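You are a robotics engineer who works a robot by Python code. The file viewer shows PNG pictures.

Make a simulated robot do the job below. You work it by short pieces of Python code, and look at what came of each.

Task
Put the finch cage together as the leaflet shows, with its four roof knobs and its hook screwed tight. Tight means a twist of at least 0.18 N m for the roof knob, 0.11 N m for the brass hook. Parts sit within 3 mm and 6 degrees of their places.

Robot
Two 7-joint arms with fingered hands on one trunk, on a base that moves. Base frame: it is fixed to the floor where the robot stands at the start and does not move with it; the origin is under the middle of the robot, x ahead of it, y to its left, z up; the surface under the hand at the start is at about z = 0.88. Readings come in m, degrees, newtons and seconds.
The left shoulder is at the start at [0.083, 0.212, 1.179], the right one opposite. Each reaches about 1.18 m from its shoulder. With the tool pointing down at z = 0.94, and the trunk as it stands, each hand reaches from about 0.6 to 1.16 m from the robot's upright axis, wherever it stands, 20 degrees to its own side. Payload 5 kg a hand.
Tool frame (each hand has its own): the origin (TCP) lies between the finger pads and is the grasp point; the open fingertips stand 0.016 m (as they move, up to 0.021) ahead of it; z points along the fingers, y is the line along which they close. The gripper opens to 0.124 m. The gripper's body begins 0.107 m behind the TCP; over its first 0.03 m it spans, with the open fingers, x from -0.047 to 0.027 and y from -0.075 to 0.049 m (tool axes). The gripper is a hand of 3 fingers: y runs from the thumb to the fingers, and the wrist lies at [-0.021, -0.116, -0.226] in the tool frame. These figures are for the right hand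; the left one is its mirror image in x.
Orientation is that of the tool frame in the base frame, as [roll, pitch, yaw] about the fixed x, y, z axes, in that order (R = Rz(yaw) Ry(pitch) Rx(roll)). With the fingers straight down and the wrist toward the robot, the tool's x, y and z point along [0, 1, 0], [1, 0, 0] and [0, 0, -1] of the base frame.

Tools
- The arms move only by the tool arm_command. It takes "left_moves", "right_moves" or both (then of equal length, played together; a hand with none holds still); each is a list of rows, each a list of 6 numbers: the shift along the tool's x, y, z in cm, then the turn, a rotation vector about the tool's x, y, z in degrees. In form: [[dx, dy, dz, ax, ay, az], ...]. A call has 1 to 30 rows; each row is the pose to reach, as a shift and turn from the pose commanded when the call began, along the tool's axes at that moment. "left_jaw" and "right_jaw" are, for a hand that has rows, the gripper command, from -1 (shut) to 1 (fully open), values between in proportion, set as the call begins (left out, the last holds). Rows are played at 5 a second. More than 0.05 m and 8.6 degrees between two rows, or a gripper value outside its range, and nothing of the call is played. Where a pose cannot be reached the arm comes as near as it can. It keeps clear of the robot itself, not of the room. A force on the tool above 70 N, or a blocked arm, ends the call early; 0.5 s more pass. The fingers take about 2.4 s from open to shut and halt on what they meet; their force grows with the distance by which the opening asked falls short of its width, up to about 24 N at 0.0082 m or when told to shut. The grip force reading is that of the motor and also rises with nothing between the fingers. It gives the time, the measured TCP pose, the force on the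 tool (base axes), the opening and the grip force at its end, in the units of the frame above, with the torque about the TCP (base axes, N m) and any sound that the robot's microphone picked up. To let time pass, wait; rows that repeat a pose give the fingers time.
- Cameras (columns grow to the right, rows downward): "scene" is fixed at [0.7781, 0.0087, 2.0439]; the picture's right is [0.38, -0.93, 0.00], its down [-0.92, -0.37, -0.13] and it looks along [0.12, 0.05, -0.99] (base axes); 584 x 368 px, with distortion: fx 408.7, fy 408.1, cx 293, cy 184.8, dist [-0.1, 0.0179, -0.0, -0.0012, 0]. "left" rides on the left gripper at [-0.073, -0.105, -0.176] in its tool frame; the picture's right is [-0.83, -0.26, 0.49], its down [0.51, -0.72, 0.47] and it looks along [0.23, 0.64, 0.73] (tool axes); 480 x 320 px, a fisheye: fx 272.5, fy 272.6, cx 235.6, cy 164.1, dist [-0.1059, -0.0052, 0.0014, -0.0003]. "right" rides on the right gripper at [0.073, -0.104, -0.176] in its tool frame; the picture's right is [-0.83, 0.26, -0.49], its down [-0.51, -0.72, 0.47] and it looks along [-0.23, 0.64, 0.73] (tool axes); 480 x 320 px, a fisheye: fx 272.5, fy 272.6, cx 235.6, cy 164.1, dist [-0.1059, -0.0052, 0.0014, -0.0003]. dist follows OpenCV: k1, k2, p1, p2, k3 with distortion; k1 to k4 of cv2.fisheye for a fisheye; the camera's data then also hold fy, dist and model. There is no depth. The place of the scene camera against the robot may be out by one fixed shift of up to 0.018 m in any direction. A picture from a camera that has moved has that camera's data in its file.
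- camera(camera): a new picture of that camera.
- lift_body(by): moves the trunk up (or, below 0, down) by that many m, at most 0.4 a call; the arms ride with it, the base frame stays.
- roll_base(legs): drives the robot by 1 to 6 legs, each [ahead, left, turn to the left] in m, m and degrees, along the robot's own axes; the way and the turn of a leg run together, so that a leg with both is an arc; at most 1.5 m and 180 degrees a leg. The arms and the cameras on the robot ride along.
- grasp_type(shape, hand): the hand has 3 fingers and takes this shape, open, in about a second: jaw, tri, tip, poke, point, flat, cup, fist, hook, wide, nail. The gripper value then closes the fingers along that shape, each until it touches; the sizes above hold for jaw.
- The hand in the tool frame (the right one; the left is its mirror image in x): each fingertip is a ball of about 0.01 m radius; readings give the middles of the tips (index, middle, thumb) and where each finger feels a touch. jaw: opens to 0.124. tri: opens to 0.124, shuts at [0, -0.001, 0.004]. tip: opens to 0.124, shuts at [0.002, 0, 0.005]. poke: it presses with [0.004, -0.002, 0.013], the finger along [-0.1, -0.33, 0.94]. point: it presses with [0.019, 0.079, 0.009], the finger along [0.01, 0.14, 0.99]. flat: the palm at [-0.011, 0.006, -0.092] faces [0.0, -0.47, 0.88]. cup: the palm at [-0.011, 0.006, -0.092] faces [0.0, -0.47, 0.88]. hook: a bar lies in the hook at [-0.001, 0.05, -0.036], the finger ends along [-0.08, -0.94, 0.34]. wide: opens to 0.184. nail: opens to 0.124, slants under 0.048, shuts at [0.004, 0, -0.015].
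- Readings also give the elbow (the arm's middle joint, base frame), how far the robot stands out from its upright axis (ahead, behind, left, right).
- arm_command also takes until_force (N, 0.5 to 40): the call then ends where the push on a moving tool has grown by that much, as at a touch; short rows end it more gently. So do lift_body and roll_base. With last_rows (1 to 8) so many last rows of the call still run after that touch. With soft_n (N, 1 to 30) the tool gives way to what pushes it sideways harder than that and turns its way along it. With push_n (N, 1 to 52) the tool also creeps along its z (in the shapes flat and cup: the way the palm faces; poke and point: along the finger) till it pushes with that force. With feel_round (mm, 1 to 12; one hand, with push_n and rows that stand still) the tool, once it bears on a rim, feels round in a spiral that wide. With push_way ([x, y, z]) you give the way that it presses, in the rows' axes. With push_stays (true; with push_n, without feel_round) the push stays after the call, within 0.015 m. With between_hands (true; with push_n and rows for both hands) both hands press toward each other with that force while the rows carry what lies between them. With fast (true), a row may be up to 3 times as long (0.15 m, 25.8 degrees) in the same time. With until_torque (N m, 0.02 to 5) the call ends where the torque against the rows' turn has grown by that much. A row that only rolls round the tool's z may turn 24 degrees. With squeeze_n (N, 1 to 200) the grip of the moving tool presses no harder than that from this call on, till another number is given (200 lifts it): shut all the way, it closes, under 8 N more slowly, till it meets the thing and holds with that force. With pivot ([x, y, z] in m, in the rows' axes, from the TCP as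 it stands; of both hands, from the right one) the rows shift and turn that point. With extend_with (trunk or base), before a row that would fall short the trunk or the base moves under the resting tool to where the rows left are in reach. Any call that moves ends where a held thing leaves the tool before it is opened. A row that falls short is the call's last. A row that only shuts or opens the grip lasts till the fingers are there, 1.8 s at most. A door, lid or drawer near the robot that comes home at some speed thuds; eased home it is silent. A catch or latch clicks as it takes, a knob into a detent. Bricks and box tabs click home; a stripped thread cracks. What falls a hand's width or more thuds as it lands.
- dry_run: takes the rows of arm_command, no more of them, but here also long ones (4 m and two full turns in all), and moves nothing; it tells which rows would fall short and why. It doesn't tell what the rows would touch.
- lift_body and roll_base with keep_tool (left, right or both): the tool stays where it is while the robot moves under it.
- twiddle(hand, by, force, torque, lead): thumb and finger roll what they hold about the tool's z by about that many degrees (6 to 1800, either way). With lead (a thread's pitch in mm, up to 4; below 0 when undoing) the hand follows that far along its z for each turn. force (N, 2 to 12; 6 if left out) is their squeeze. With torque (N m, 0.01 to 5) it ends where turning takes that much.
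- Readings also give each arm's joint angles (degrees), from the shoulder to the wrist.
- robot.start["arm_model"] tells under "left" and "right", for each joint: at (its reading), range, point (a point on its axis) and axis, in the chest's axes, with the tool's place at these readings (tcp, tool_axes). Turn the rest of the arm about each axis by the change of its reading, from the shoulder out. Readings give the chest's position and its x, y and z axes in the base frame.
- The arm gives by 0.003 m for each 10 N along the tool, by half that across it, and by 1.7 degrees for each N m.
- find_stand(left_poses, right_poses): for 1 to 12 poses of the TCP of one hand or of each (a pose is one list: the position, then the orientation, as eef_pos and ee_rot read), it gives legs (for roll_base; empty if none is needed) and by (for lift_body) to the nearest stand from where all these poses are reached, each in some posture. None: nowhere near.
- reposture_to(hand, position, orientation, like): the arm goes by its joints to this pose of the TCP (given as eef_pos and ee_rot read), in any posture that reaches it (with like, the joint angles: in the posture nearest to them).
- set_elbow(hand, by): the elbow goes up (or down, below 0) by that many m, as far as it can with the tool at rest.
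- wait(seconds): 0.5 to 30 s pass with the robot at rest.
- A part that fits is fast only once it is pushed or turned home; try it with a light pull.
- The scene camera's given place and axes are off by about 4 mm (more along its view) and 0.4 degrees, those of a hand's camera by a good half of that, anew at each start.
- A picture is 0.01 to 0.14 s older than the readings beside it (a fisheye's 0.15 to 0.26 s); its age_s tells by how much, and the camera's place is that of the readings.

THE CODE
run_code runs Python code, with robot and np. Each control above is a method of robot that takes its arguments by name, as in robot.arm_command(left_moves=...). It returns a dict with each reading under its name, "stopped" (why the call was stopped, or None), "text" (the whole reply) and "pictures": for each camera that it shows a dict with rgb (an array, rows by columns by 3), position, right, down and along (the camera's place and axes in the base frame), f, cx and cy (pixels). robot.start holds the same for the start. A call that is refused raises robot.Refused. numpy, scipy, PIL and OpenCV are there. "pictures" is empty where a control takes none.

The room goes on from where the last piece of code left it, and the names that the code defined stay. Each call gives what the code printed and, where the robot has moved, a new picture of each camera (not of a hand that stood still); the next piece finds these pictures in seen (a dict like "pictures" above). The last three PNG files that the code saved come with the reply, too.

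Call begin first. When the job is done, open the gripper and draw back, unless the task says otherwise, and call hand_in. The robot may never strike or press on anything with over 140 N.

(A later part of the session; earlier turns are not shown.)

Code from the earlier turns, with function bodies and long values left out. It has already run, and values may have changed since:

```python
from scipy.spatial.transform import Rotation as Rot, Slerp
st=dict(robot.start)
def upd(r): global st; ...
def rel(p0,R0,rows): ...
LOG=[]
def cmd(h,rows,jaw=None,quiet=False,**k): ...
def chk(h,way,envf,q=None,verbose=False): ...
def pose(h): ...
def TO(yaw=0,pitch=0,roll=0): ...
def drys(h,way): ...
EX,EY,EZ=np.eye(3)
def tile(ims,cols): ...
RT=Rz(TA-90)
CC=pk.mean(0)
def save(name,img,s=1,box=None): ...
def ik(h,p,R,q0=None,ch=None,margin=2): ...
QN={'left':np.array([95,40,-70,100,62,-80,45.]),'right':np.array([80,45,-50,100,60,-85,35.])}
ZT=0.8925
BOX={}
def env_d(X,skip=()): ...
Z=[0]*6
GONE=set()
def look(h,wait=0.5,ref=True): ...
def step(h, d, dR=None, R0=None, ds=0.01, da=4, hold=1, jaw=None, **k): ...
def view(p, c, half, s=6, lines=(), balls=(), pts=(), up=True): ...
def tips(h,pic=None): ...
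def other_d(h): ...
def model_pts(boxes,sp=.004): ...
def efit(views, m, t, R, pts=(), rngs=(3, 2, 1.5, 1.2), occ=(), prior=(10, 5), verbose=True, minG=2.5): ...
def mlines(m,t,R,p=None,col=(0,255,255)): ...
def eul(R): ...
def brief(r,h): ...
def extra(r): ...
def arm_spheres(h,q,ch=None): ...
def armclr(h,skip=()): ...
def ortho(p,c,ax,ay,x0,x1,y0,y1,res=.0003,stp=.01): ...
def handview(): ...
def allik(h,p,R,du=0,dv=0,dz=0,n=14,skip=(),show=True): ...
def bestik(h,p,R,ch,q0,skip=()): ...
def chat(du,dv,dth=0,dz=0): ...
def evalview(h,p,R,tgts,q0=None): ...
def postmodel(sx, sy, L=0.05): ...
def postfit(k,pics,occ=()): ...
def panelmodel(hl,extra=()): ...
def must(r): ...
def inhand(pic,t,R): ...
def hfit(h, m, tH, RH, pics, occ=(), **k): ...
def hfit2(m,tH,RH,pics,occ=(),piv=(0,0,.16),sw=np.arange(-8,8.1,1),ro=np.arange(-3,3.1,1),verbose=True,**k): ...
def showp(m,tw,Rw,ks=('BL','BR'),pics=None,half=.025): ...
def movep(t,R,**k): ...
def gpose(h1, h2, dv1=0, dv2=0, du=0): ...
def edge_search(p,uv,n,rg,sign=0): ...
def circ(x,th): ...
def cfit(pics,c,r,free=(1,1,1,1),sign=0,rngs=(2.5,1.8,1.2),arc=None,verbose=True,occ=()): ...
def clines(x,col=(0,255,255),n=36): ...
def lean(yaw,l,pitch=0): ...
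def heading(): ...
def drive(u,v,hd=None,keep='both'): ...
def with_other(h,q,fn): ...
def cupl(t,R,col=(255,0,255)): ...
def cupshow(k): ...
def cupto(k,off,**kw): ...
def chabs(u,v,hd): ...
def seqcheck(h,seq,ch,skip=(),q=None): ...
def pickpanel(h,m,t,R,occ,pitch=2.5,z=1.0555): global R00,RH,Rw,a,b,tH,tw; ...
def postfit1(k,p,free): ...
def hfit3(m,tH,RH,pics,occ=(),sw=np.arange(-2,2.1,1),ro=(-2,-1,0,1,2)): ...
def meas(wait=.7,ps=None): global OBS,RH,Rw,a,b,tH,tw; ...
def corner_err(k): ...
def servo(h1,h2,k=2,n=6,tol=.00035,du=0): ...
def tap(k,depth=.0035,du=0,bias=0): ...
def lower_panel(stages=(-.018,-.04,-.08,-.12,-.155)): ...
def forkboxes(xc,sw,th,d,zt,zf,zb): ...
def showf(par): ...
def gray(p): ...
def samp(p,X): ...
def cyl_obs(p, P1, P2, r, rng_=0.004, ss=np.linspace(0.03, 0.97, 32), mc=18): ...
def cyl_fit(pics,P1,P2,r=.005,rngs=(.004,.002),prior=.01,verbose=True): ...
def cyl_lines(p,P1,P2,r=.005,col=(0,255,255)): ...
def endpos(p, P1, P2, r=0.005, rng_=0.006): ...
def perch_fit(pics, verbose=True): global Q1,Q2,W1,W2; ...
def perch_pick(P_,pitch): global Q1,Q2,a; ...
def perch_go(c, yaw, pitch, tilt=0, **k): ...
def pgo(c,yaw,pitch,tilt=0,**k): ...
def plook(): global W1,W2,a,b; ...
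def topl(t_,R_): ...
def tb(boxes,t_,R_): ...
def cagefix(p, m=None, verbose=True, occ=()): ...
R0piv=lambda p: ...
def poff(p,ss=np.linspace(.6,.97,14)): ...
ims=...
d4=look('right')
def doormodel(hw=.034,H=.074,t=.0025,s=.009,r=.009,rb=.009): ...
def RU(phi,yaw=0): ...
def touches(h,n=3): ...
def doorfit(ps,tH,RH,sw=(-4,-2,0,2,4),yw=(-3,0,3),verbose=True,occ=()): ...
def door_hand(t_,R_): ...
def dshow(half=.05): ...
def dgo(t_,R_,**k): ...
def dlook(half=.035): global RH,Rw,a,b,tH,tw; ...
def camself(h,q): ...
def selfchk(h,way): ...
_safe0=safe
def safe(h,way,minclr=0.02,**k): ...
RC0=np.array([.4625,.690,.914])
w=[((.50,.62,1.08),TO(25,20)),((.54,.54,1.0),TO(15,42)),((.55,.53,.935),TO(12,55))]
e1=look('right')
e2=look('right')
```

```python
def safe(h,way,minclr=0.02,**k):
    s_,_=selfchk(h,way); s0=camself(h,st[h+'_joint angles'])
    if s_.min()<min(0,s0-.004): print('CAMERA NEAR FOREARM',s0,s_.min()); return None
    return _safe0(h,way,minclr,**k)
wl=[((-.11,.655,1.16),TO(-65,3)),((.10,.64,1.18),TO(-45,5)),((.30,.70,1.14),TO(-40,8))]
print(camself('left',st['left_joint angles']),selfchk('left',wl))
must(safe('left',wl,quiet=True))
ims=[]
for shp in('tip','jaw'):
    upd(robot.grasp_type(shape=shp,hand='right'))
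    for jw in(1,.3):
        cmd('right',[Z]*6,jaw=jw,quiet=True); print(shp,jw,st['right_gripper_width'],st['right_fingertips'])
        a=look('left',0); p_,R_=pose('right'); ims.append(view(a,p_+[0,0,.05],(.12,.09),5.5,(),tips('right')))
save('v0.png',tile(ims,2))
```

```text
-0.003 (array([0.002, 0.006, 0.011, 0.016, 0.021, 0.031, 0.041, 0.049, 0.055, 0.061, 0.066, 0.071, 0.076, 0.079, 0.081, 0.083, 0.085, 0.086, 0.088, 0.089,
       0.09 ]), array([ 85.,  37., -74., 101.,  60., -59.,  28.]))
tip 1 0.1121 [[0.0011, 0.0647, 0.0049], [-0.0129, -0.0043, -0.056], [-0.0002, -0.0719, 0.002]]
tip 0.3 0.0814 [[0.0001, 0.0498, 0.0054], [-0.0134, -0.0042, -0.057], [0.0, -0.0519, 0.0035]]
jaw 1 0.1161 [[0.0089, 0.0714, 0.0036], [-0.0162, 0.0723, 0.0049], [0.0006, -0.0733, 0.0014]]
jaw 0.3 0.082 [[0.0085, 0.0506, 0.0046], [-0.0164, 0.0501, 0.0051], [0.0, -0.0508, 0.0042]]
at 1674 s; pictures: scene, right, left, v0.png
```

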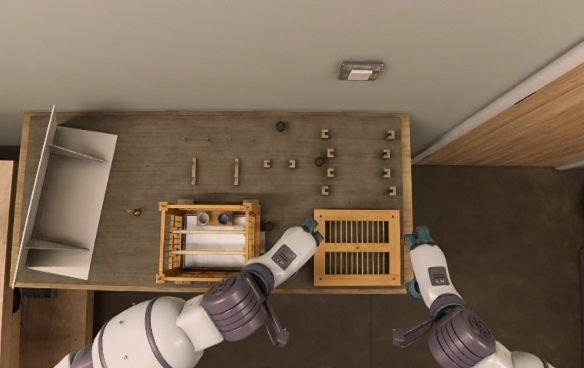

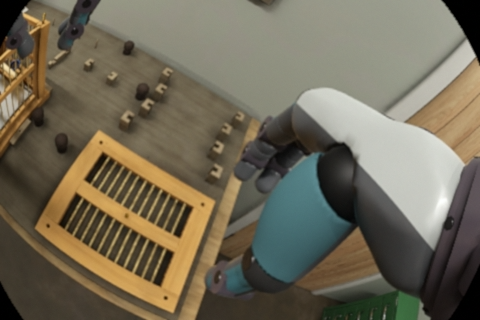

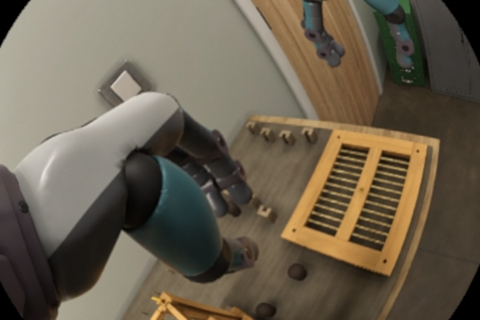

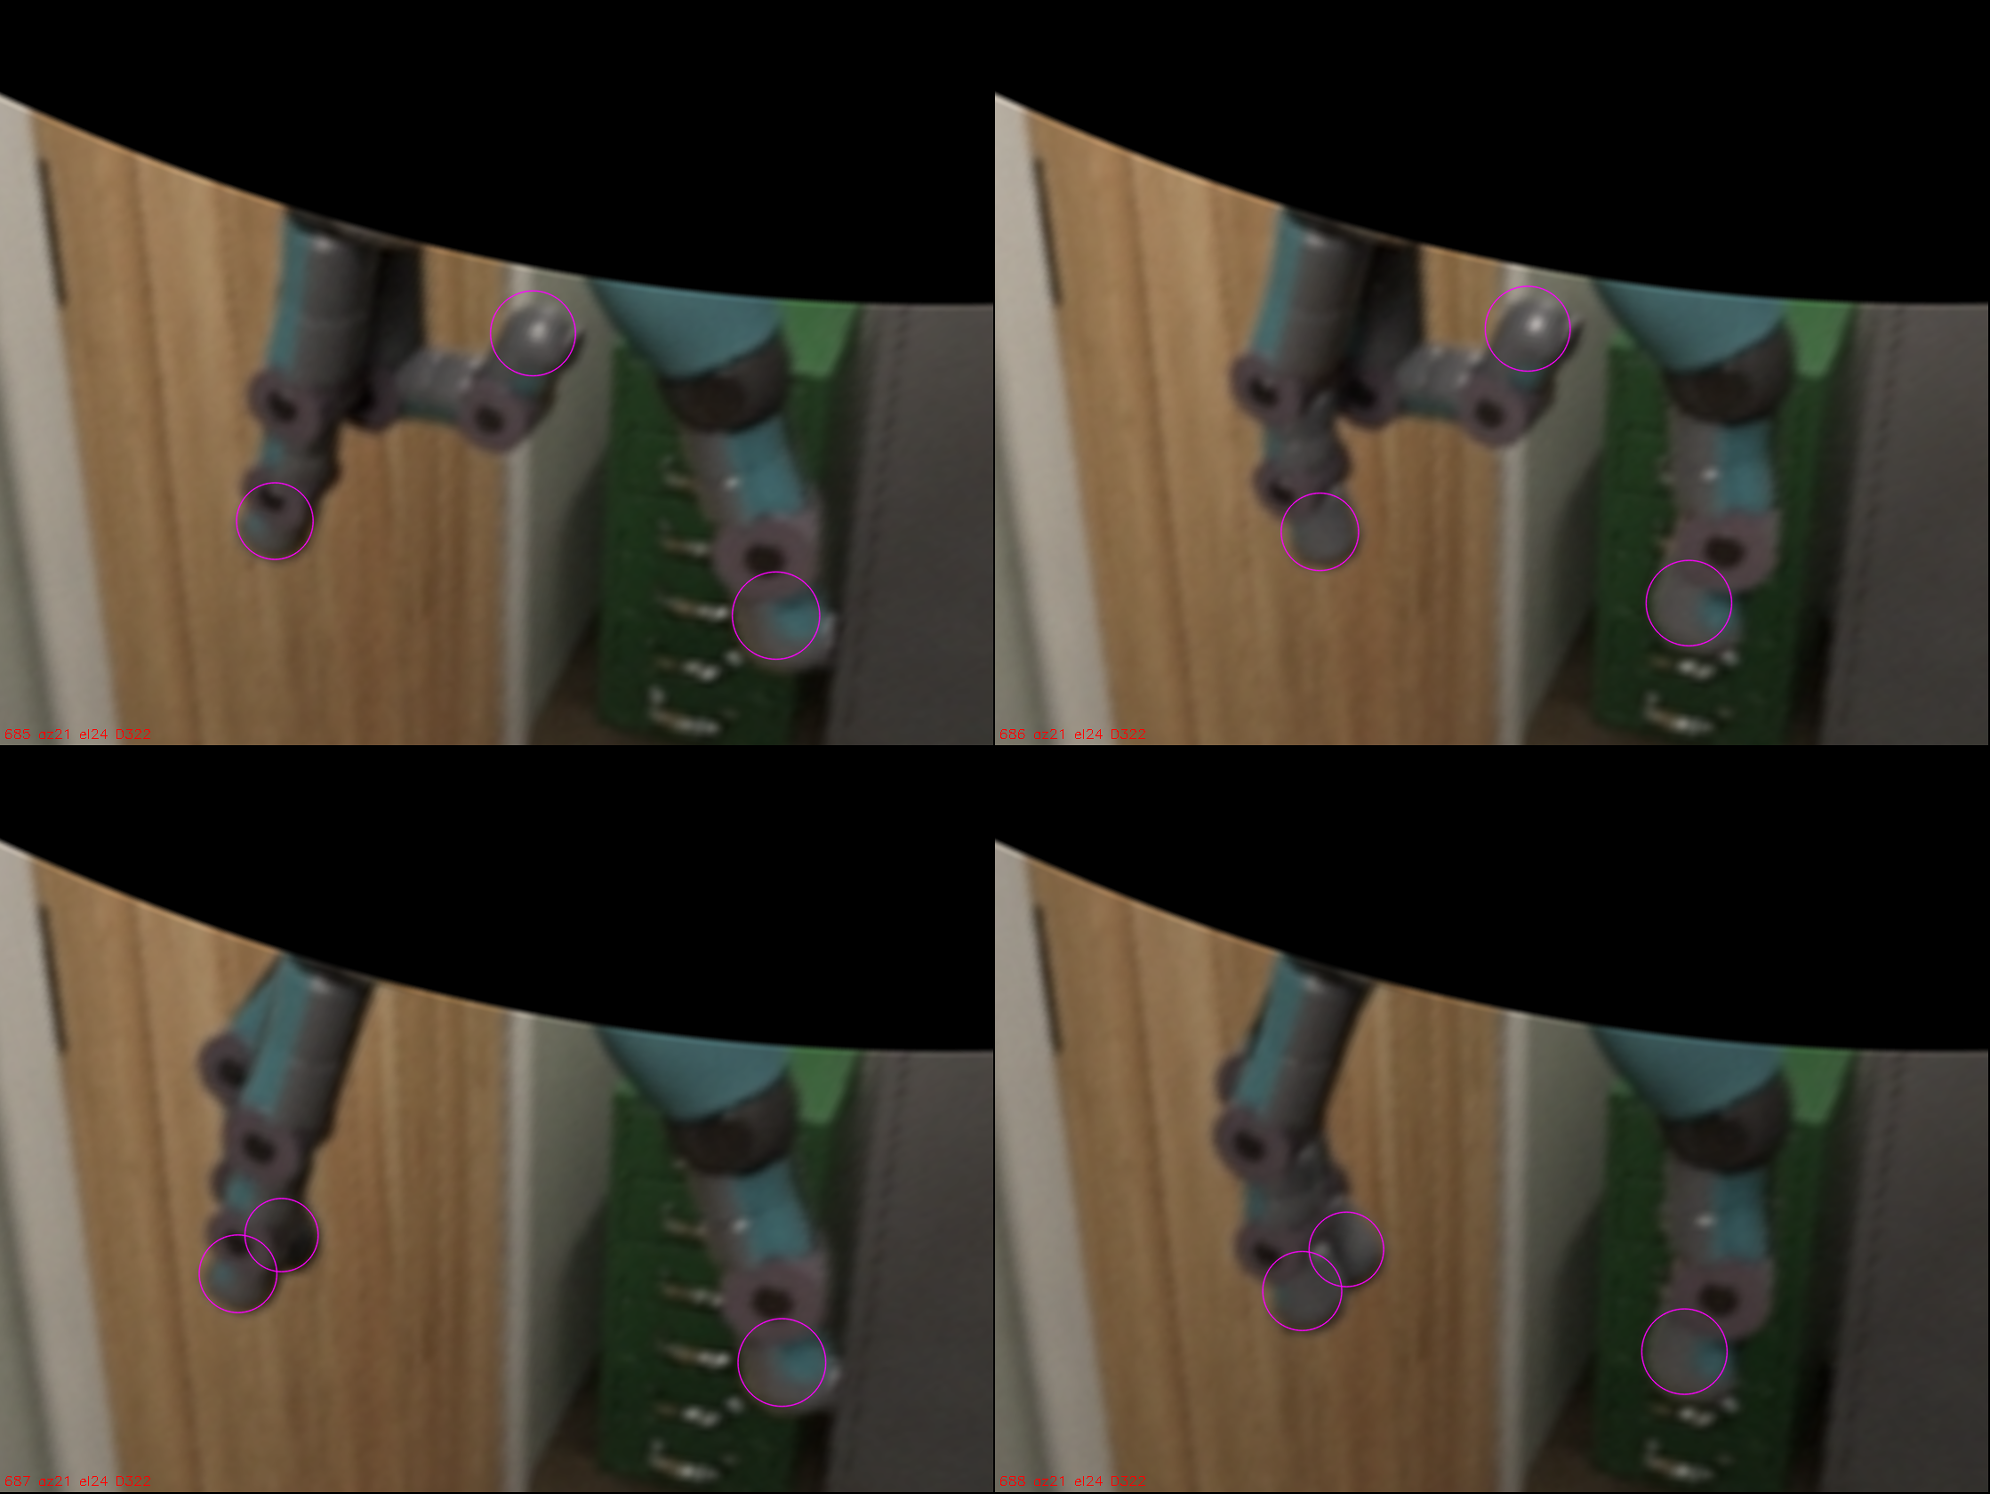

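```python
for h in('right','left'):
    upd(robot.grasp_type(shape='tip',hand=h)); cmd(h,[Z]*5,jaw=.8,quiet=True); print(h,st[h+'_gripper_width'],st[h+'_fingertips'])
RBX=[([-.118,-.103,0],[.118,-.073,.01]),([-.118,.073,0],[.118,.103,.01]),([-.118,-.073,0],[-.088,.073,.01]),([.088,-.073,0],[.118,.073,.01]),([-.088,-.012,0],[.088,.012,.01])]
mroof=model_pts(RBX,sp=.006)
a=look('left'); b=look('right',0)
tRf,RRf=efit([(p,None) for p in(a,b,d4,e1,e2)],mroof,np.array([.4625,.690,ZT+.011]),np.eye(3),free=(1,1,1,0,0,1),prior=(3,1)); print(tRf,eul(RRf))
RO=20; RHd={'right':TO(0,1,RO),'left':TO(0,1,-RO)}
for h,sg in(('right',1),('left',-1)):
    for c in(tRf+[0,0,.007],tRf+[0,0,.22],np.array([.27,.70,1.125]),np.array([CC[0],CC[1],1.125]),np.array([CC[0],CC[1],1.078])):
        q,ep,er=ik(h,c+[sg*.1285,0,0],RHd[h],np.array(QN[h],float)+([15,10,-30,0,0,20,20] if h=='right' else 0)); X_,r_=arm_spheres(h,q); d=env_d(X_,skip=('roof',))-r_
        print(h,c.round(3),q.round(),round(ep),round(er),d.min().round(3),d.argmin(),camself(h,q))
save('v0.png',tile([view(a,tRf,(.17,.13),4.5,mlines(mroof,tRf,RRf,a)),view(b,tRf,(.16,.13),4.5,mlines(mroof,tRf,RRf,b))],2))
```

```text
right 0.1096 [[-0.0005, 0.0646, 0.0054], [-0.0135, -0.0039, -0.0569], [-0.0002, -0.0671, 0.0026]]
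left 0.1116 [[-0.0001, 0.0664, 0.0042], [0.0128, -0.0034, -0.0554], [-0.0004, -0.0673, 0.0041]]
efit n [468, 429, 343, 269, 352] med px 0.28 d [0.29 0.47 0.38 0.   0.   0.06] sd [0.03 0.03 0.03 1.   1.   0.02]
[0.4628 0.6905 0.9039] [0.06 0.   0.  ]
right [0.463 0.69  0.911] [ 73.  59. -86.  92.  65. -31.  46.] 0 0 0.003 0 0.097
right [0.463 0.69  1.124] [ 86.  64. -79. 100.  76. -49.  43.] 0 0 0.216 0 0.099
right [0.27  0.7   1.125] [ 87.  49. -80. 105.  60. -57.  66.] 0 0 0.2 0 0.108
right [0.078 0.702 1.125] [ 89.  30. -82. 100.  51. -65.  80.] 0 0 0.031 2 0.113
right [0.078 0.702 1.078] [ 85.  29. -83.  99.  47. -62.  81.] 0 0 0.009 2 0.113
left [0.463 0.69  0.911] [ 66.  31. -77.  95.  31. -57.  81.] 0 0 -0.003 3 0.112
left [0.463 0.69  1.124] [ 81.  32. -72. 104.  46. -71.  78.] 0 0 0.136 3 0.113
left [0.27  0.7   1.125] [ 77.  52. -67. 107.  57. -63.  64.] 0 0 0.034 2 0.108
left [0.078 0.702 1.125] [ 75.  67. -64. 101.  73. -53.  43.] 0 0 0.029 2 0.099
left [0.078 0.702 1.078] [ 72.  66. -66. 100.  71. -49.  43.] 0 0 0.007 2 0.099
at 1679 s; pictures: scene, right, left, v0.png
```

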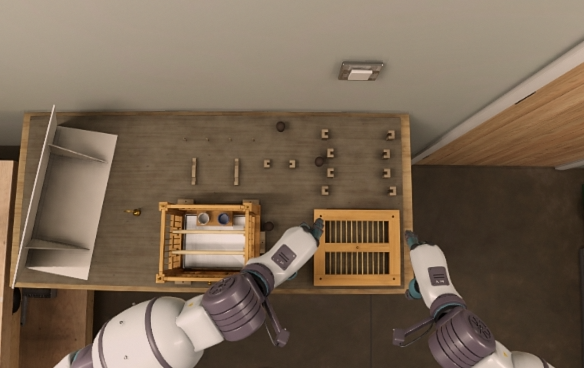

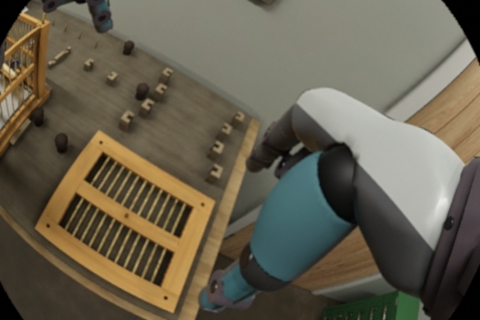

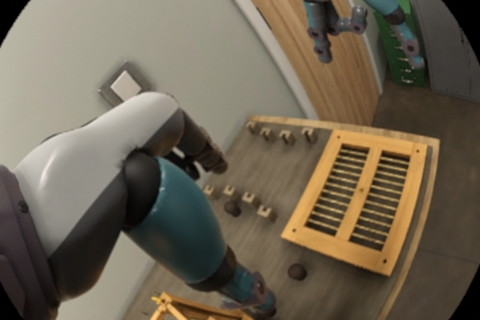

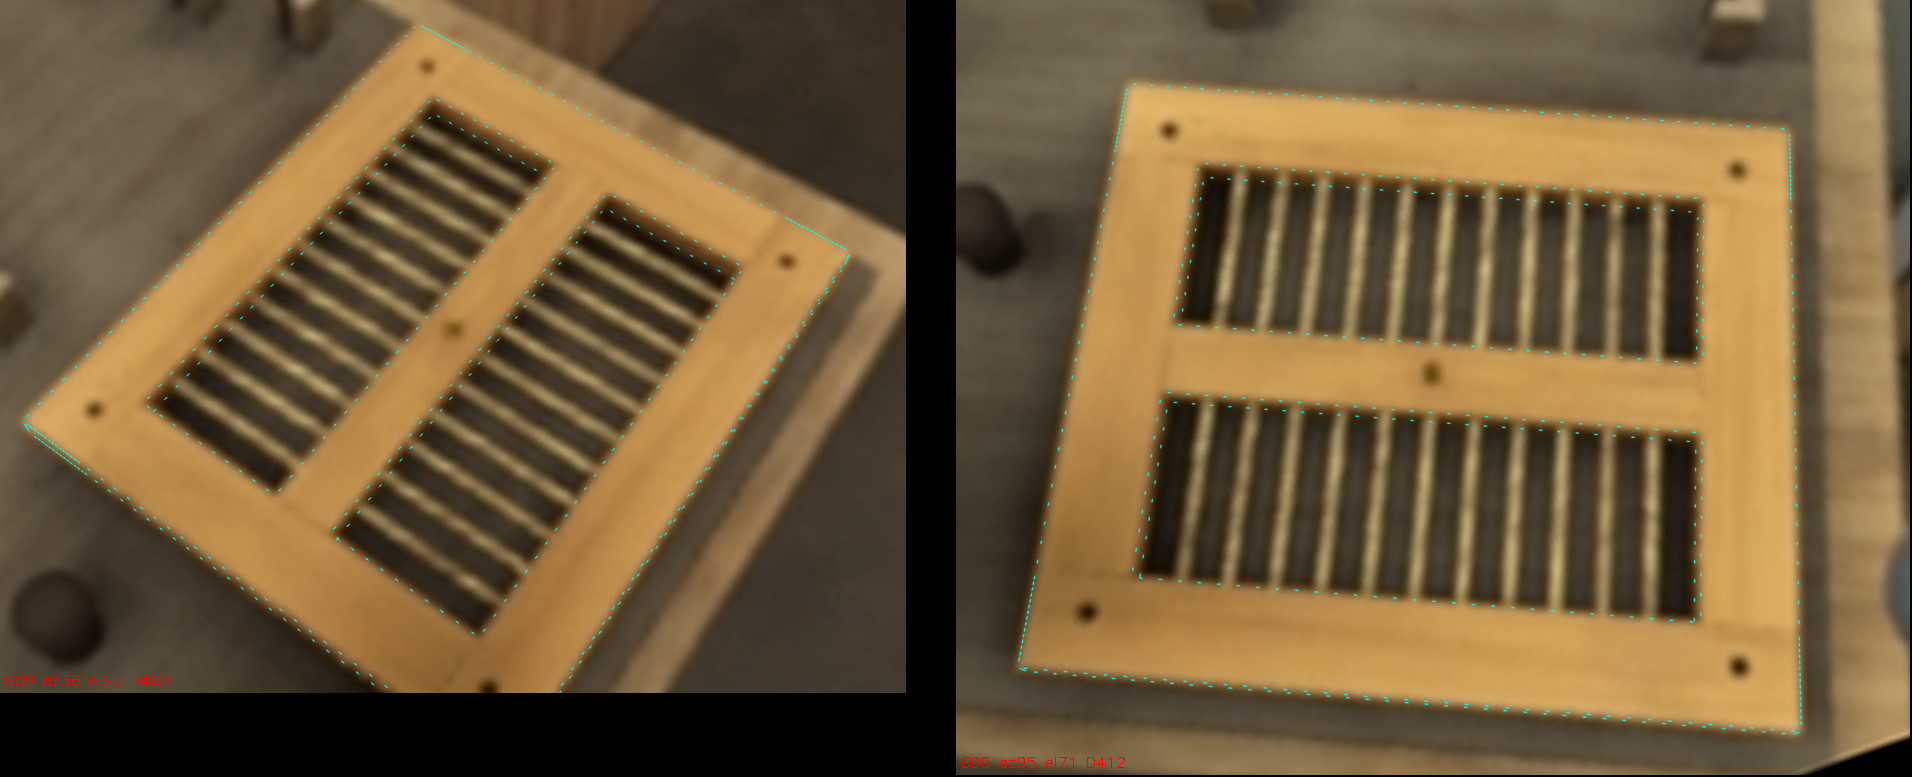

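```python
RC=tRf+[0,0,.005]; ZC=.9073
def hand_at(h,c,gap=0,zoff=-.0016):
    sg=1 if h=='right' else -1
    return c+[sg*(.127+gap),0,zoff]-RHd[h]@np.array([0,-.0008,.004])
rb=BOX.pop('roof')
for h in('right','left'):
    p_=hand_at(h,RC,.006)
    must(safe(h,[(p_+[0,0,.16],RHd[h]),(p_+[0,0,.035],RHd[h])],quiet=True,minclr=.012))
    print(h,armclr(h),st[h+'_joint angles'])
for h in('right','left'):
    pic=look(h); p_=hand_at(h,RC,.005)
    r=step(h,p_-pic['p'],RHd[h]@pic['R'].T,pic['R'],ds=.003,until_force=1.5)
    X_,r_=arm_spheres(h,st[h+'_joint angles']); print((env_d(X_)-r_).round(3)[:18])
a=look('left'); b=look('right',0)
for pic,h in((a,'left'),(b,'right')): print(h,[((x-RC)*1000).round(1) for x,_ in tips(h,pic)],pic['nlm'])
save('v0.png',tile([view(a,RC+[-.08,0,0],(.09,.11),4,mlines(mroof,tRf,RRf,a),tips('left',a)+tips('right',b)),view(b,RC+[.08,0,0],(.09,.11),4,mlines(mroof,tRf,RRf,b),tips('left',a)+tips('right',b))],2))
```

```text
right (np.float64(0.063), 3) [79.5, 61.2, -90.7, 93.7, 68.7, -31.6, 45.9]
left (np.float64(0.027), 3) [66.1, 31.2, -73.4, 97.7, 32.7, -60.5, 78.1]
t=1687.2 stop=None r p=[0.5964 0.6923 0.9115] ypr=[-0.13  0.85 20.1 ] F=[-0.4  0.1 -0.2] T=[0.01 0.01 0.01] w=0.1096 g=0.0 
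[0.003 0.056 0.004 0.028 0.037 0.059 0.085 0.112 0.074 0.138 0.173 0.195 0.212 0.223 0.228 0.245 0.278 0.33 ]
t=1691.1 stop=None l p=[0.33   0.6909 0.9111] ypr=[  0.19   1.13 -20.2 ] F=[ 0.1  0.5 -0.2] T=[0. 0. 0.] w=0.1116 g=0.0 
[ 0.005  0.035  0.002 -0.004  0.037  0.024  0.055  0.051  0.074  0.026  0.013  0.136  0.025  0.031  0.03   0.036  0.055  0.088]
left [array([-132.1,   67.9,   -0.5]), array([-165. ,   -3.5,   50.5]), array([-131.5,  -65.8,   -2.9])] 4
right [array([132. ,  65.7,  -1.6]), array([165.4,  -3.6,  51.5]), array([132.5, -66. ,  -0.7])] 3
at 1692 s; pictures: scene, right, left, v0.png
```

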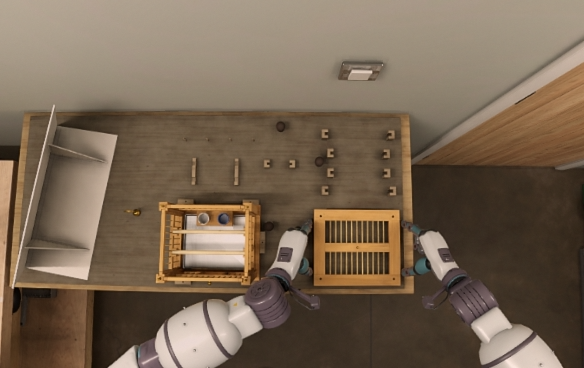

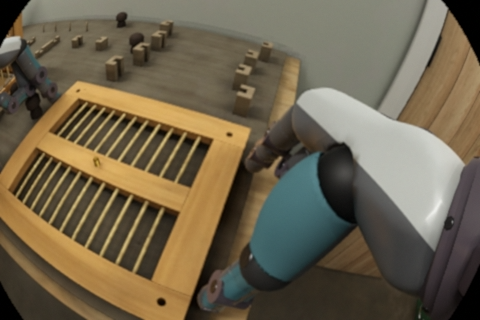

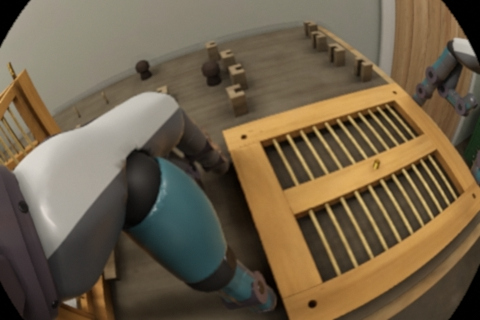

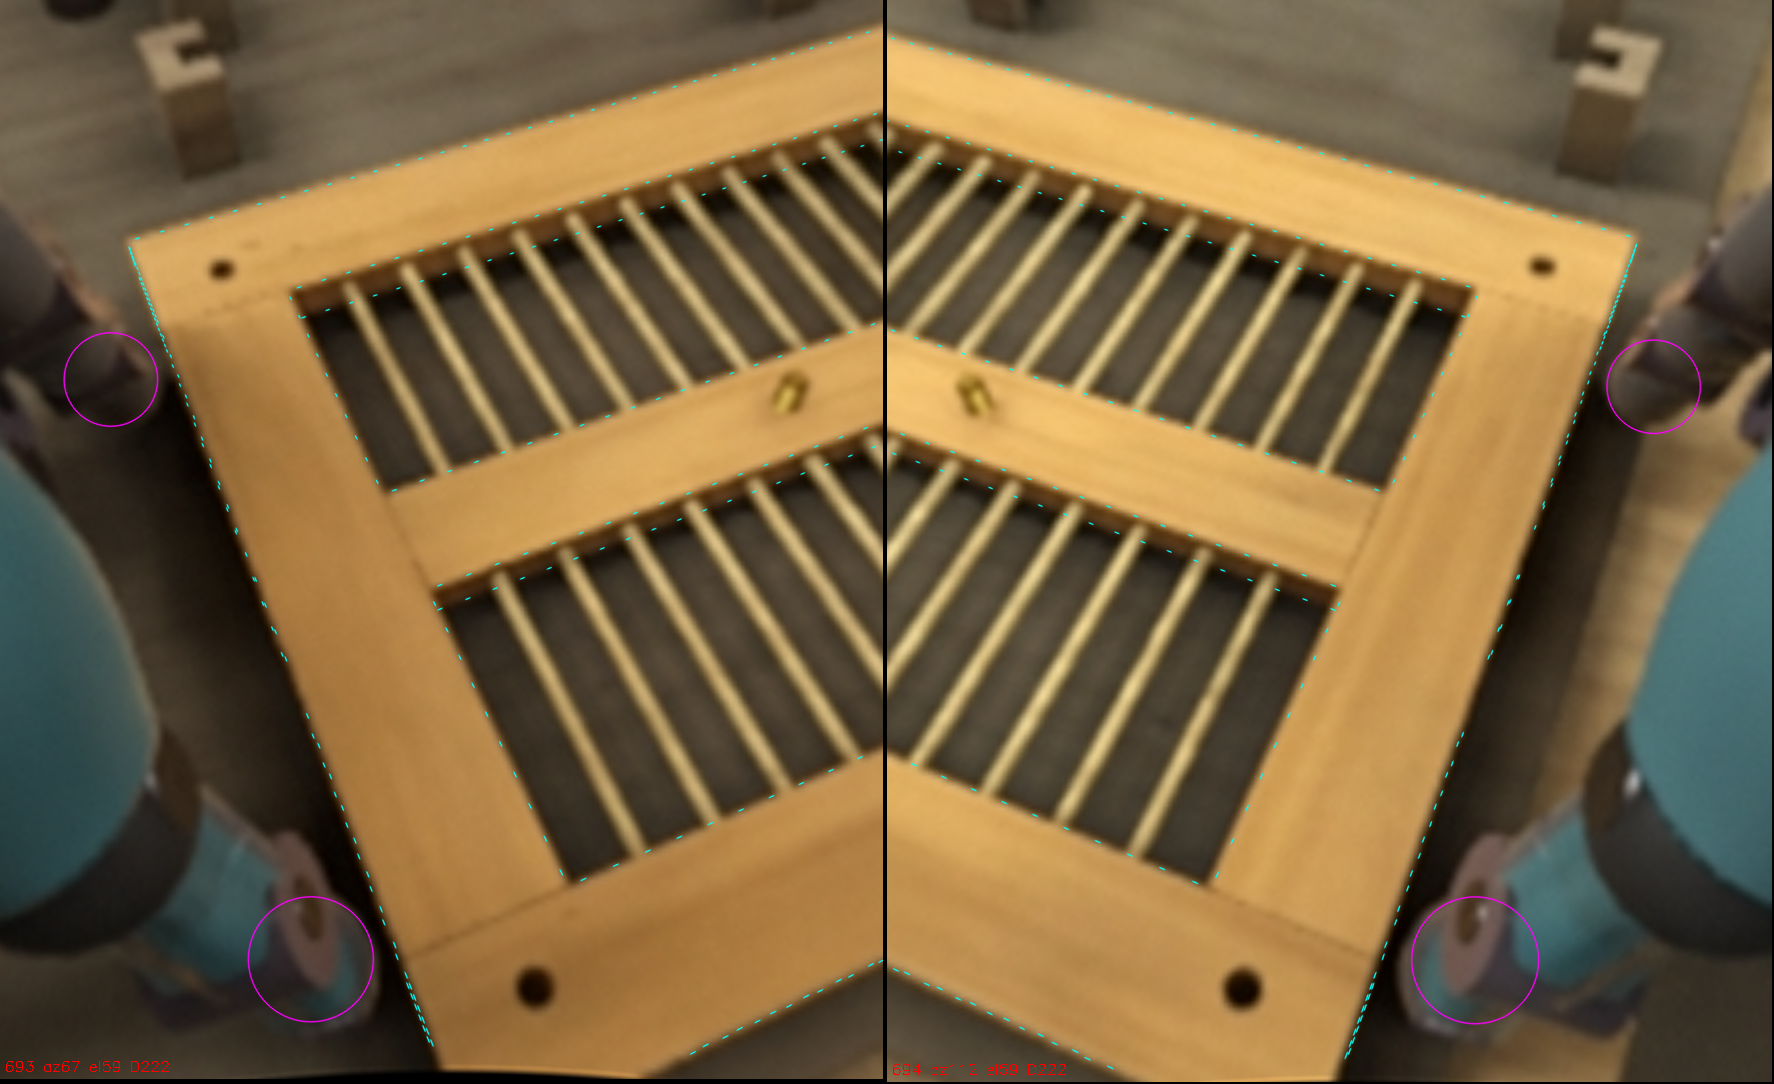

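```python
def cmd2(rl,rr,quiet=False,**k):
    r=upd(robot.arm_command(left_moves=rl,right_moves=rr,**k)); LOG.append(r['text'])
    if not quiet or r['stopped']: print(brief(r,'left'),'\n',brief(r,'right'),extra(r))
    return r
def inward(d,ds=.001,hold=1,**k):
    n=max(1,int(np.ceil(abs(d)/ds))); out=[]
    for h,sg in(('left',1),('right',-1)):
        R0=pose(h)[1]; out.append(rel(np.zeros(3),R0,[(np.array([sg*d*min(i,n)/n,0,0]),R0) for i in range(1,n+1+hold)]))
    return cmd2(*out,**k)
def contacts(c=None):
    c=RC if c is None else c; o={}
    for h in('left','right'):
        p_,R_=pose(h); T_=st.get(h+'_touch') or []
        o[h]=[((p_+R_@np.array(x)-c)*1000).round(1).tolist() if isinstance(x,list) else None for x in T_]
    return o
for h in('left','right'): st.pop(h+'_touch',None)
r=inward(.006,until_force=2.5); print(contacts())
```

```text
t=1693.5 stop=None l p=[0.3361 0.6911 0.9111] ypr=[  0.19   1.13 -20.2 ] F=[-1.9  0.1 -0.3] T=[-0.    0.02 -0.02] w=0.1109 g=0.1 
 t=1693.5 stop=None r p=[0.5918 0.6914 0.913 ] ypr=[-0.13  0.85 20.1 ] F=[2.2 1.  0.7] T=[-0.01 -0.04  0.  ] w=0.1097 g=0.0 left_touch: [[-0.0073, 0.0661, 0.0075], -, [-0.0074, -0.0664, 0.0067]] | right_touch: [[0.0082, 0.0652, 0.0085], -, [0.0078, -0.0669, 0.0069]]
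{'left': [[-117.4, 66.8, -1.0], None, [-117.2, -65.7, -2.8]], 'right': [[118.5, 66.2, -0.1], None, [119.1, -65.9, -0.7]]}
at 1694 s; pictures: scene, right, left
```

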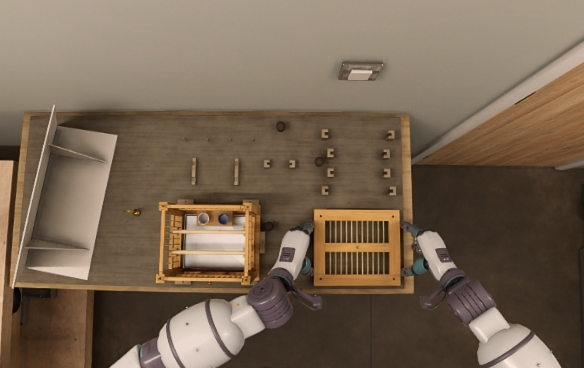

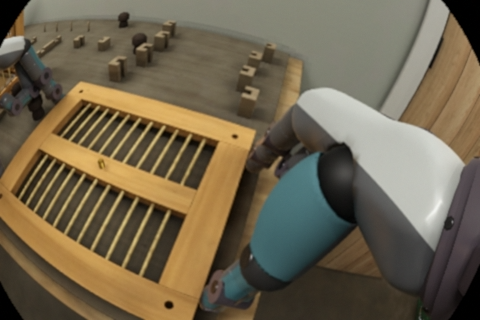

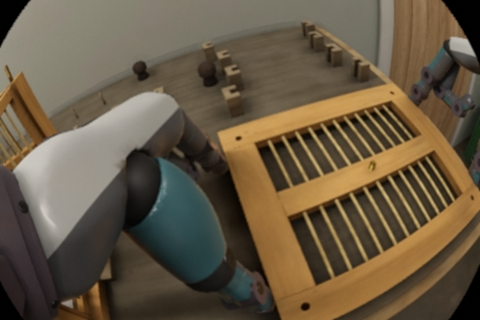

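```python
def mf(): return np.array(RT.T@np.array(st['left_mean force'])).round(2),np.array(RT.T@np.array(st['right_mean force'])).round(2)
def still(n=3,**k):
    cmd2([Z]*n,[Z]*n,quiet=True,**k); print('t',st['time'] if 'time' in st else '','F',*mf(),contacts(),'tips x',[st[h+'_fingertips'][i][0] for h in('left','right') for i in(0,2)])
step('right',[0,0,-.0012],quiet=True); still()
for i in range(3):
    inward(.0013,ds=.0007,quiet=True); still()
    if -mf()[0][0]>12: break
```

```text
t 1695.3 F [-2.73 -0.24 -0.08] [2.81 0.36 0.05] {'left': [[-117.0, 65.4, -1.3], None, [-115.9, -66.4, -2.8]], 'right': [[118.5, 63.0, -1.9], None, [119.1, -67.0, -1.7]]} tips x [0.0004, 0.0001, -0.0001, -0.0006]
t 1697.5 F [-5.55  0.2   1.02] [ 5.1  -0.64  0.23] {'left': [[-118.9, 59.1, -3.8], None, [-118.1, -64.8, -4.7]], 'right': [[119.0, 59.5, -2.7], None, [118.5, -66.8, -2.8]]} tips x [0.0001, -0.0002, 0.0008, 0.0002]
t 1699.7 F [-7.57  0.46 -0.57] [ 7.4  -0.64  0.54] {'left': [[-118.4, 59.7, -4.3], None, [-118.3, -65.4, -3.5]], 'right': [[118.9, 59.5, -2.6], None, [119.1, -65.6, -2.8]]} tips x [0.0001, 0.0003, 0.0005, 0.0001]
t 1701.9 F [-9.3   0.03  1.11] [9.74 0.27 0.86] {'left': [[-117.2, 58.6, -4.4], None, [-117.4, -65.8, -4.9]], 'right': [[118.4, 60.0, -3.7], None, [118.8, -66.7, -3.2]]} tips x [-0.0004, 0.0004, 0.0011, -0.0004]
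at 1702 s; pictures: scene
```

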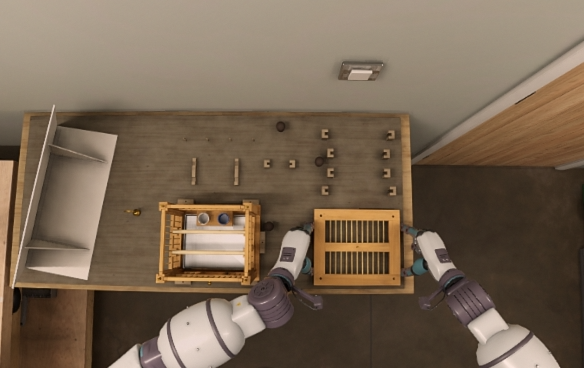

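```python
def both(dl,dr,n=None,ds=.001,hold=1,dRl=None,dRr=None,**k):
    dl,dr=np.array(dl,float),np.array(dr,float); n=n or max(1,int(np.ceil(max(np.linalg.norm(dl),np.linalg.norm(dr))/ds))); out=[]
    for h,d,dR in(('left',dl,dRl),('right',dr,dRr)):
        R0=pose(h)[1]; rv=np.zeros(3) if dR is None else Rot.from_matrix(dR).as_rotvec()
        out.append(rel(np.zeros(3),R0,[(d*min(i,n)/n,Rot.from_rotvec(rv*min(i,n)/n).as_matrix()@R0) for i in range(1,n+1+hold)]))
    return cmd2(*out,**k)
inward(-.0055,quiet=True); both([0,0,.0018],[0,0,.001],quiet=True); still()
both([.0085,0,.0022],[-.0085,0,.0022],quiet=True); still(); still()
print(st['left_fingertips'],st['right_fingertips'])
```

```text
t 1705.8 F [-0.06 -0.1  -0.11] [0.5  0.17 0.  ] {'left': [[-116.0, 60.5, -0.4], None, [-115.8, -66.1, -1.2]], 'right': [None, None, [119.8, -65.2, -2.0]]} tips x [-0.0001, -0.0002, 0.0, 0.0002]
t 1709.4 F [-13.34   0.39  -0.92] [13.29 -0.03 -1.01] {'left': [[-118.2, 66.0, 2.3], None, [-116.1, -65.0, -0.1]], 'right': [[117.7, 66.0, 1.6], None, [118.1, -66.7, -0.7]]} tips x [-0.0016, -0.0001, -0.0007, -0.0011]
t 1710.5 F [-14.59   0.75  -0.79] [14.8  -0.91 -0.7 ] {'left': [[-117.2, 60.2, 0.1], None, [-117.6, -65.2, 0.7]], 'right': [[118.2, 63.3, 0.3], None, [118.9, -67.0, 0.2]]} tips x [-0.0014, -0.0001, 0.0002, -0.0011]
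[[-0.0014, 0.0581, 0.0049], [0.0129, -0.0044, -0.0568], [-0.0001, -0.0674, 0.0027]] [[0.0002, 0.0641, 0.0049], [-0.0136, -0.0037, -0.0566], [-0.0011, -0.0664, 0.0036]]
at 1711 s; pictures: scene, left
```

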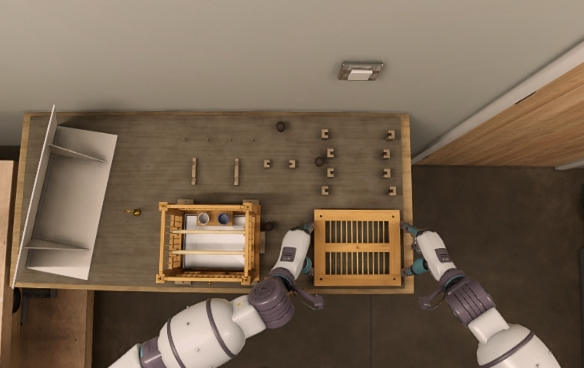

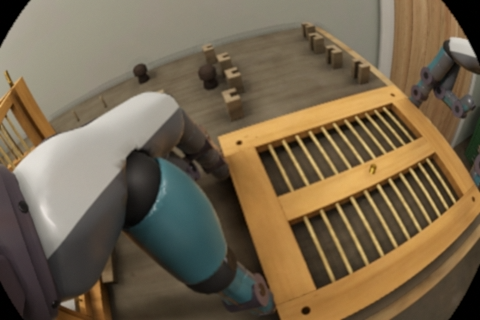

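```python
GONE.update(['rBL','rBR','rFL','rFR'])
def rfit(t0,R0,wait=.5,prior=(3,1),verbose=True,rngs=(3,2,1.5,1.2)):
    global a,b,tRw,RRw
    a=look('left',wait); b=look('right',0)
    tRw,RRw=efit([(a,None),(b,None)],mroof,t0,R0,prior=prior,verbose=False,rngs=rngs,occ=())
    o=[]
    for h,pic in(('left',a),('right',b)):
        for i in(0,2):
            x=st[h+'_touch'][i]; o.append(((RRw.T@(pic['p']+pic['R']@np.array(x)-tRw)-[0,0,.005])*1000).round(1).tolist() if isinstance(x,list) else None)
    if verbose: print('t',st['time'],'roof',tRw.round(4),eul(RRw),'contacts',o,'lm',a['nlm'],b['nlm'],'F',*mf())
    return tRw,RRw
rfit(tRf+[0,0,.001],RRf)
both([0,0,.004],[0,0,.004],quiet=True)
rfit(tRw+[0,0,.004],RRw)
for i in range(4): rfit(tRw,RRw,wait=1.5)
```

```text
t 1711.0 roof [0.463  0.69   0.9049] [-0.28 -0.07 -0.24] contacts [[-117.8, 59.1, -0.7], [-117.9, -63.2, -1.4], [117.7, 65.9, -0.7], [117.3, -65.2, -2.4]] lm 0 0 F [-14.79   0.4   -0.65] [14.88 -0.23 -1.26]
t 1713.1 roof [0.4631 0.6912 0.9084] [-0.22 -0.77  0.02] contacts [[-118.2, 58.9, -0.4], [-117.1, -66.0, -1.1], [117.5, 56.2, -0.5], [118.7, -66.3, -0.3]] lm 0 0 F [-15.93  -0.87  -0.87] [16.63  0.1  -0.88]
t 1714.6 roof [0.4626 0.6924 0.909 ] [ 0.35 -0.61  0.07] contacts [[-118.0, 60.2, -0.8], [-117.7, -65.0, -1.4], [118.6, 65.2, 2.6], [118.4, -68.2, -0.8]] lm 0 0 F [-15.94   0.6   -0.76] [15.98 -0.54 -0.81]
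t 1716.1 roof [0.4633 0.6924 0.9089] [-0.29 -0.48  0.23] contacts [[-118.2, 58.5, -1.0], [-118.8, -64.7, -1.5], [117.5, 65.2, 2.6], [118.6, -73.3, -4.9]] lm 0 0 F [-14.66   0.05  -1.05] [14.55  0.08 -0.82]
t 1717.6 roof [0.4636 0.6912 0.9081] [-0.34 -0.83 -0.1 ] contacts [[-118.7, 58.4, 0.7], [-118.5, -65.8, -1.0], [118.5, 63.4, 0.6], [118.4, -70.8, -3.8]] lm 0 0 F [-14.53  -0.58  -0.85] [14.64  0.57 -0.81]
t 1719.1 roof [0.4634 0.6899 0.908 ] [-0.5  -0.74  0.08] contacts [[-118.1, 59.2, -0.3], [-118.0, -65.0, -1.2], [118.5, 63.1, 1.1], [117.7, -68.7, -3.1]] lm 0 0 F [-14.42  -2.07  -1.1 ] [14.26  1.98 -1.03]
at 1719 s; pictures: scene, right, left
```

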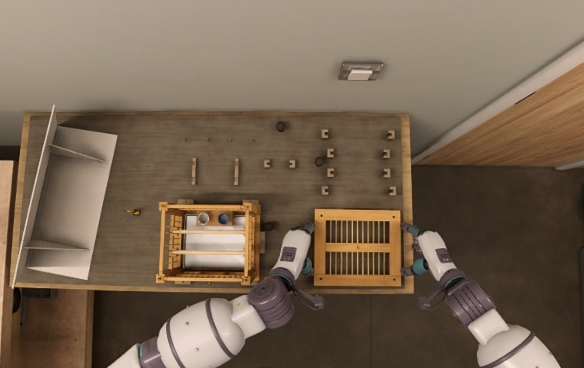

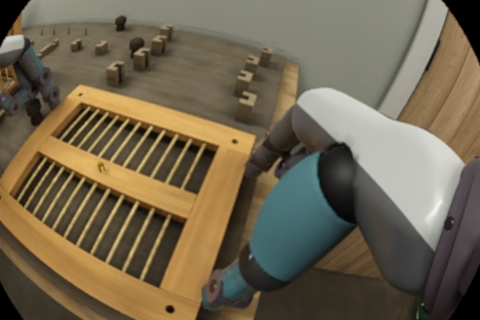

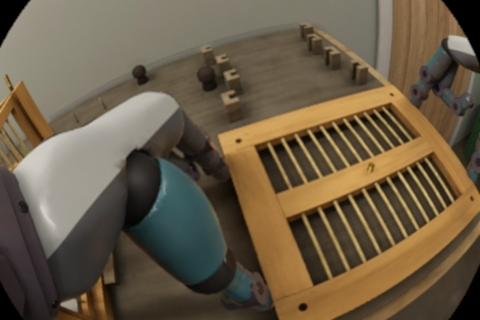

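```python
both([0,0,-.0045],[0,0,-.0045],quiet=True); rfit(tRw-[0,0,.004],RRw)
both([-.012,0,-.0015],[.012,0,-.0015],quiet=True); print(mf() if 'left_mean force' in st else '')
cmd2([Z]*5,[Z]*5,left_jaw=1,right_jaw=1,quiet=True)
def ftrace(n=6,w=.5):
    for i in range(n):
        upd(robot.wait(seconds=w)); print(st['time'],[((np.array(st[h+'_fingertips'][i]))*1000).round(1).tolist() for h in('left','right') for i in(0,2)],st['left_gripper_width'],st['right_gripper_width'],st['left_grip_force'],st['right_grip_force'],mf()[0])
ftrace(3)
both([.012,0,.0015],[-.012,0,.0015],quiet=True); ftrace(10,1); rfit(tRw,RRw)
```

```text
t 1721.3 roof [0.4651 0.6908 0.9035] [ 0.17 -0.4   0.47] contacts [[-118.0, 59.9, -2.4], [-117.2, -64.0, -2.3], [118.0, 62.5, 2.7], [117.6, -67.0, -3.0]] lm 0 0 F [-14.15  -1.38  -0.69] [14.42  0.88  1.77]
(array([-14.15,  -1.38,  -0.69]), array([14.42,  0.88,  1.77]))
1731.0 [[-0.1, 69.6, 3.4], [0.4, -73.2, 1.6], [-0.2, 70.6, 3.0], [0.1, -70.5, 2.0]] 0.1106 0.1104 0.0 0.1 [-0.09  0.45  0.11]
1731.6 [[-0.1, 69.6, 3.4], [0.4, -73.2, 1.6], [-0.2, 70.6, 3.0], [0.1, -70.5, 2.0]] 0.1106 0.1104 0.1 0.0 [0.29 0.09 0.14]
1732.1 [[-0.1, 69.6, 3.4], [0.4, -73.2, 1.6], [-0.2, 70.6, 3.0], [0.1, -70.5, 2.0]] 0.1106 0.1104 0.0 0.1 [ 0.49 -0.33  0.23]
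1736.4 [[-1.3, 61.4, 6.4], [-0.5, -70.5, 1.5], [1.0, 60.4, 4.9], [0.8, -70.0, 2.1]] 0.1064 0.1053 0.0 0.0 [-13.58   0.45   0.67]
1737.5 [[-1.4, 62.7, 6.6], [-0.5, -70.5, 1.5], [1.6, 61.5, 4.9], [-0.2, -69.1, 0.9]] 0.1063 0.1034 0.0 0.0 [-13.74  -0.71   0.19]
1738.5 [[-0.4, 62.7, 4.8], [0.3, -68.5, 2.1], [0.2, 61.1, 5.5], [0.5, -68.7, 1.6]] 0.1026 0.1026 0.1 0.1 [-13.18  -1.02   0.58]
1739.6 [[-0.3, 62.3, 4.3], [1.4, -67.9, 1.5], [-0.3, 60.2, 6.0], [0.4, -67.3, 1.3]] 0.1046 0.1041 0.0 0.1 [-12.84  -0.88   0.95]
1740.7 [[-0.8, 61.5, 5.7], [1.4, -67.9, 1.5], [1.0, 60.8, 6.5], [0.4, -67.3, 1.3]] 0.1061 0.1039 0.1 0.1 [-13.29  -0.88   1.41]
1741.7 [[-1.5, 62.2, 4.9], [1.4, -67.9, 1.5], [1.0, 60.8, 6.5], [0.4, -67.3, 1.3]] 0.1041 0.1039 0.0 0.1 [-13.16  -1.22   0.99]
1742.8 [[-1.5, 62.2, 4.9], [1.4, -67.9, 1.5], [1.1, 61.4, 4.3], [0.4, -67.3, 1.3]] 0.1042 0.1024 0.1 0.1 [-13.27  -0.36   1.  ]
1743.9 [[-0.9, 60.5, 5.8], [1.4, -67.9, 1.5], [1.8, 60.8, 6.2], [0.4, -67.3, 1.3]] 0.106 0.1035 0.1 0.1 [-12.85  -0.18   0.81]
1744.9 [[-0.9, 60.5, 5.8], [0.8, -68.0, 1.9], [1.8, 60.8, 6.2], [0.4, -67.3, 1.3]] 0.1055 0.1031 0.0 0.1 [-13.21  -0.     1.1 ]
1746.0 [[-0.6, 61.8, 5.5], [0.8, -68.0, 1.9], [1.8, 60.8, 6.2], [0.4, -67.3, 1.3]] 0.1059 0.1035 0.1 0.1 [-13.26   0.11   1.14]
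t 1746.6 roof [0.4627 0.6909 0.9038] [-0.39  0.15  0.02] contacts [[-117.6, 62.6, -1.0], [-117.5, -68.2, 0.4], [118.3, 62.8, 0.8], [118.9, -66.5, 2.4]] lm 0 0 F [-13.04  -0.13   1.07] [12.88  0.48 -0.26]
at 1747 s; pictures: scene, right, left
```

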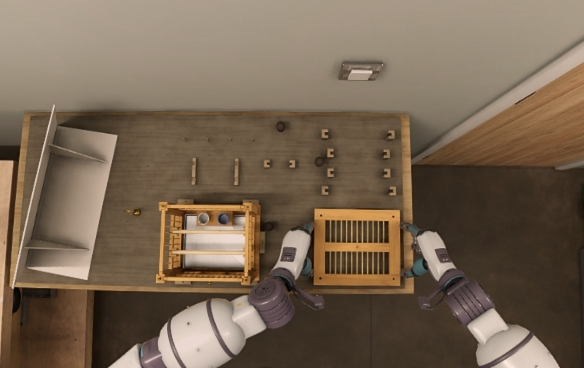

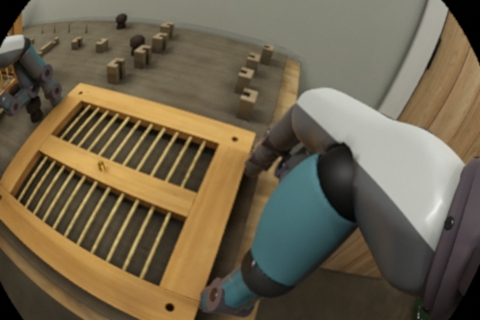

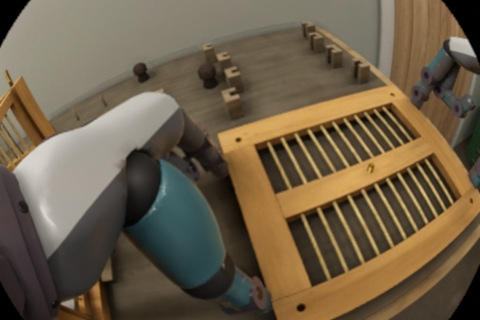

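```python
both([-.009,0,-.001],[.009,0,-.001],quiet=True); both([0,0,-.0012],[0,0,-.003],quiet=True)
both([.010,0,.0022],[-.010,0,.0022],quiet=True); rfit(tRw,RRw)
both([0,0,.005],[0,0,.005],quiet=True); rfit(tRw+[0,0,.004],RRw)
for i in range(7): rfit(tRw,RRw,wait=2)
both([0,0,-.004],[0,0,-.004],quiet=True); rfit(tRw-[0,0,.003],RRw)
```

```text
t 1756.1 roof [0.4633 0.6905 0.9035] [-0.09  0.2   0.03] contacts [[-116.4, 72.3, 1.7], [-118.0, -64.7, 0.8], [117.9, 72.1, 0.5], [118.1, -67.1, -0.8]] lm 0 0 F [-12.71  -0.87   0.5 ] [13.89  0.32  0.12]
t 1759.6 roof [0.4642 0.6907 0.9067] [ 0.88  0.42 -0.22] contacts [[-117.8, 66.7, 2.5], [-118.2, -64.6, 3.6], [118.7, 66.5, -0.4], [118.3, -70.9, -1.2]] lm 0 0 F [-13.89   1.81  -1.11] [13.77 -1.72 -0.95]
t 1762.9 roof [0.464  0.6907 0.9069] [0.06 0.24 0.49] contacts [[-118.1, 64.2, 0.4], [-117.8, -64.6, 1.2], [118.7, 64.7, 1.9], [117.5, -67.4, 2.3]] lm 0 0 F [-14.73  -0.06  -0.75] [14.53  0.03 -1.03]
t 1766.2 roof [0.4635 0.6925 0.9068] [0.15 0.15 0.28] contacts [[-118.0, 61.4, 1.3], [-117.1, -66.1, 2.0], [118.3, 61.1, 0.6], [117.4, -68.7, 2.1]] lm 0 0 F [-14.69  -0.39  -0.86] [14.76  0.61 -1.03]
t 1769.6 roof [0.4642 0.6923 0.9065] [-0.14  0.15  0.08] contacts [[-118.4, 63.1, 1.3], [-118.1, -67.8, 2.6], [117.4, 62.4, 0.8], [117.5, -68.2, 2.1]] lm 0 0 F [-14.58  -0.1   -0.87] [14.63 -0.05 -1.  ]
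t 1773.0 roof [0.464  0.6932 0.9069] [ 0.06  0.78 -0.08] contacts [[-116.9, 66.2, -3.3], [-117.5, -66.8, 2.7], [117.5, 71.4, 1.5], [118.6, -68.0, 0.6]] lm 0 0 F [-13.67   0.91  -0.9 ] [13.61 -0.68 -0.96]
t 1776.3 roof [0.4632 0.6915 0.9053] [-1.    0.98  0.62] contacts [[-118.1, 68.3, -5.6], [-118.1, -67.1, 1.6], [118.0, 69.0, 1.3], [119.1, -64.3, 6.1]] lm 0 0 F [-14.26  -1.91  -0.83] [14.03  1.8  -0.52]
t 1779.4 roof [0.4628 0.6892 0.9049] [-0.79  0.84  0.56] contacts [[-117.3, 70.0, -4.7], [-117.7, -65.7, 2.7], [119.2, 68.7, 1.3], [119.0, -64.4, 5.7]] lm 0 0 F [-13.87  -1.59  -0.87] [13.64  1.57 -0.37]
t 1782.5 roof [0.4629 0.6893 0.9051] [-0.87  0.96  0.58] contacts [[-117.8, 68.9, -4.3], [-118.4, -66.8, 2.7], [119.0, 69.9, 1.6], [119.4, -63.7, 5.1]] lm 0 0 F [-13.57  -1.83  -0.82] [13.87  1.74 -0.28]
t 1785.5 roof [0.4628 0.6882 0.9038] [-1.09  0.21  0.14] contacts [[-118.0, 68.2, 0.5], [-118.1, -65.5, 2.0], [118.1, 69.9, 0.1], [118.3, -61.8, 3.3]] lm 0 0 F [-14.16  -2.41   1.48] [14.2   2.31  3.06]
at 1786 s; pictures: scene, left
```

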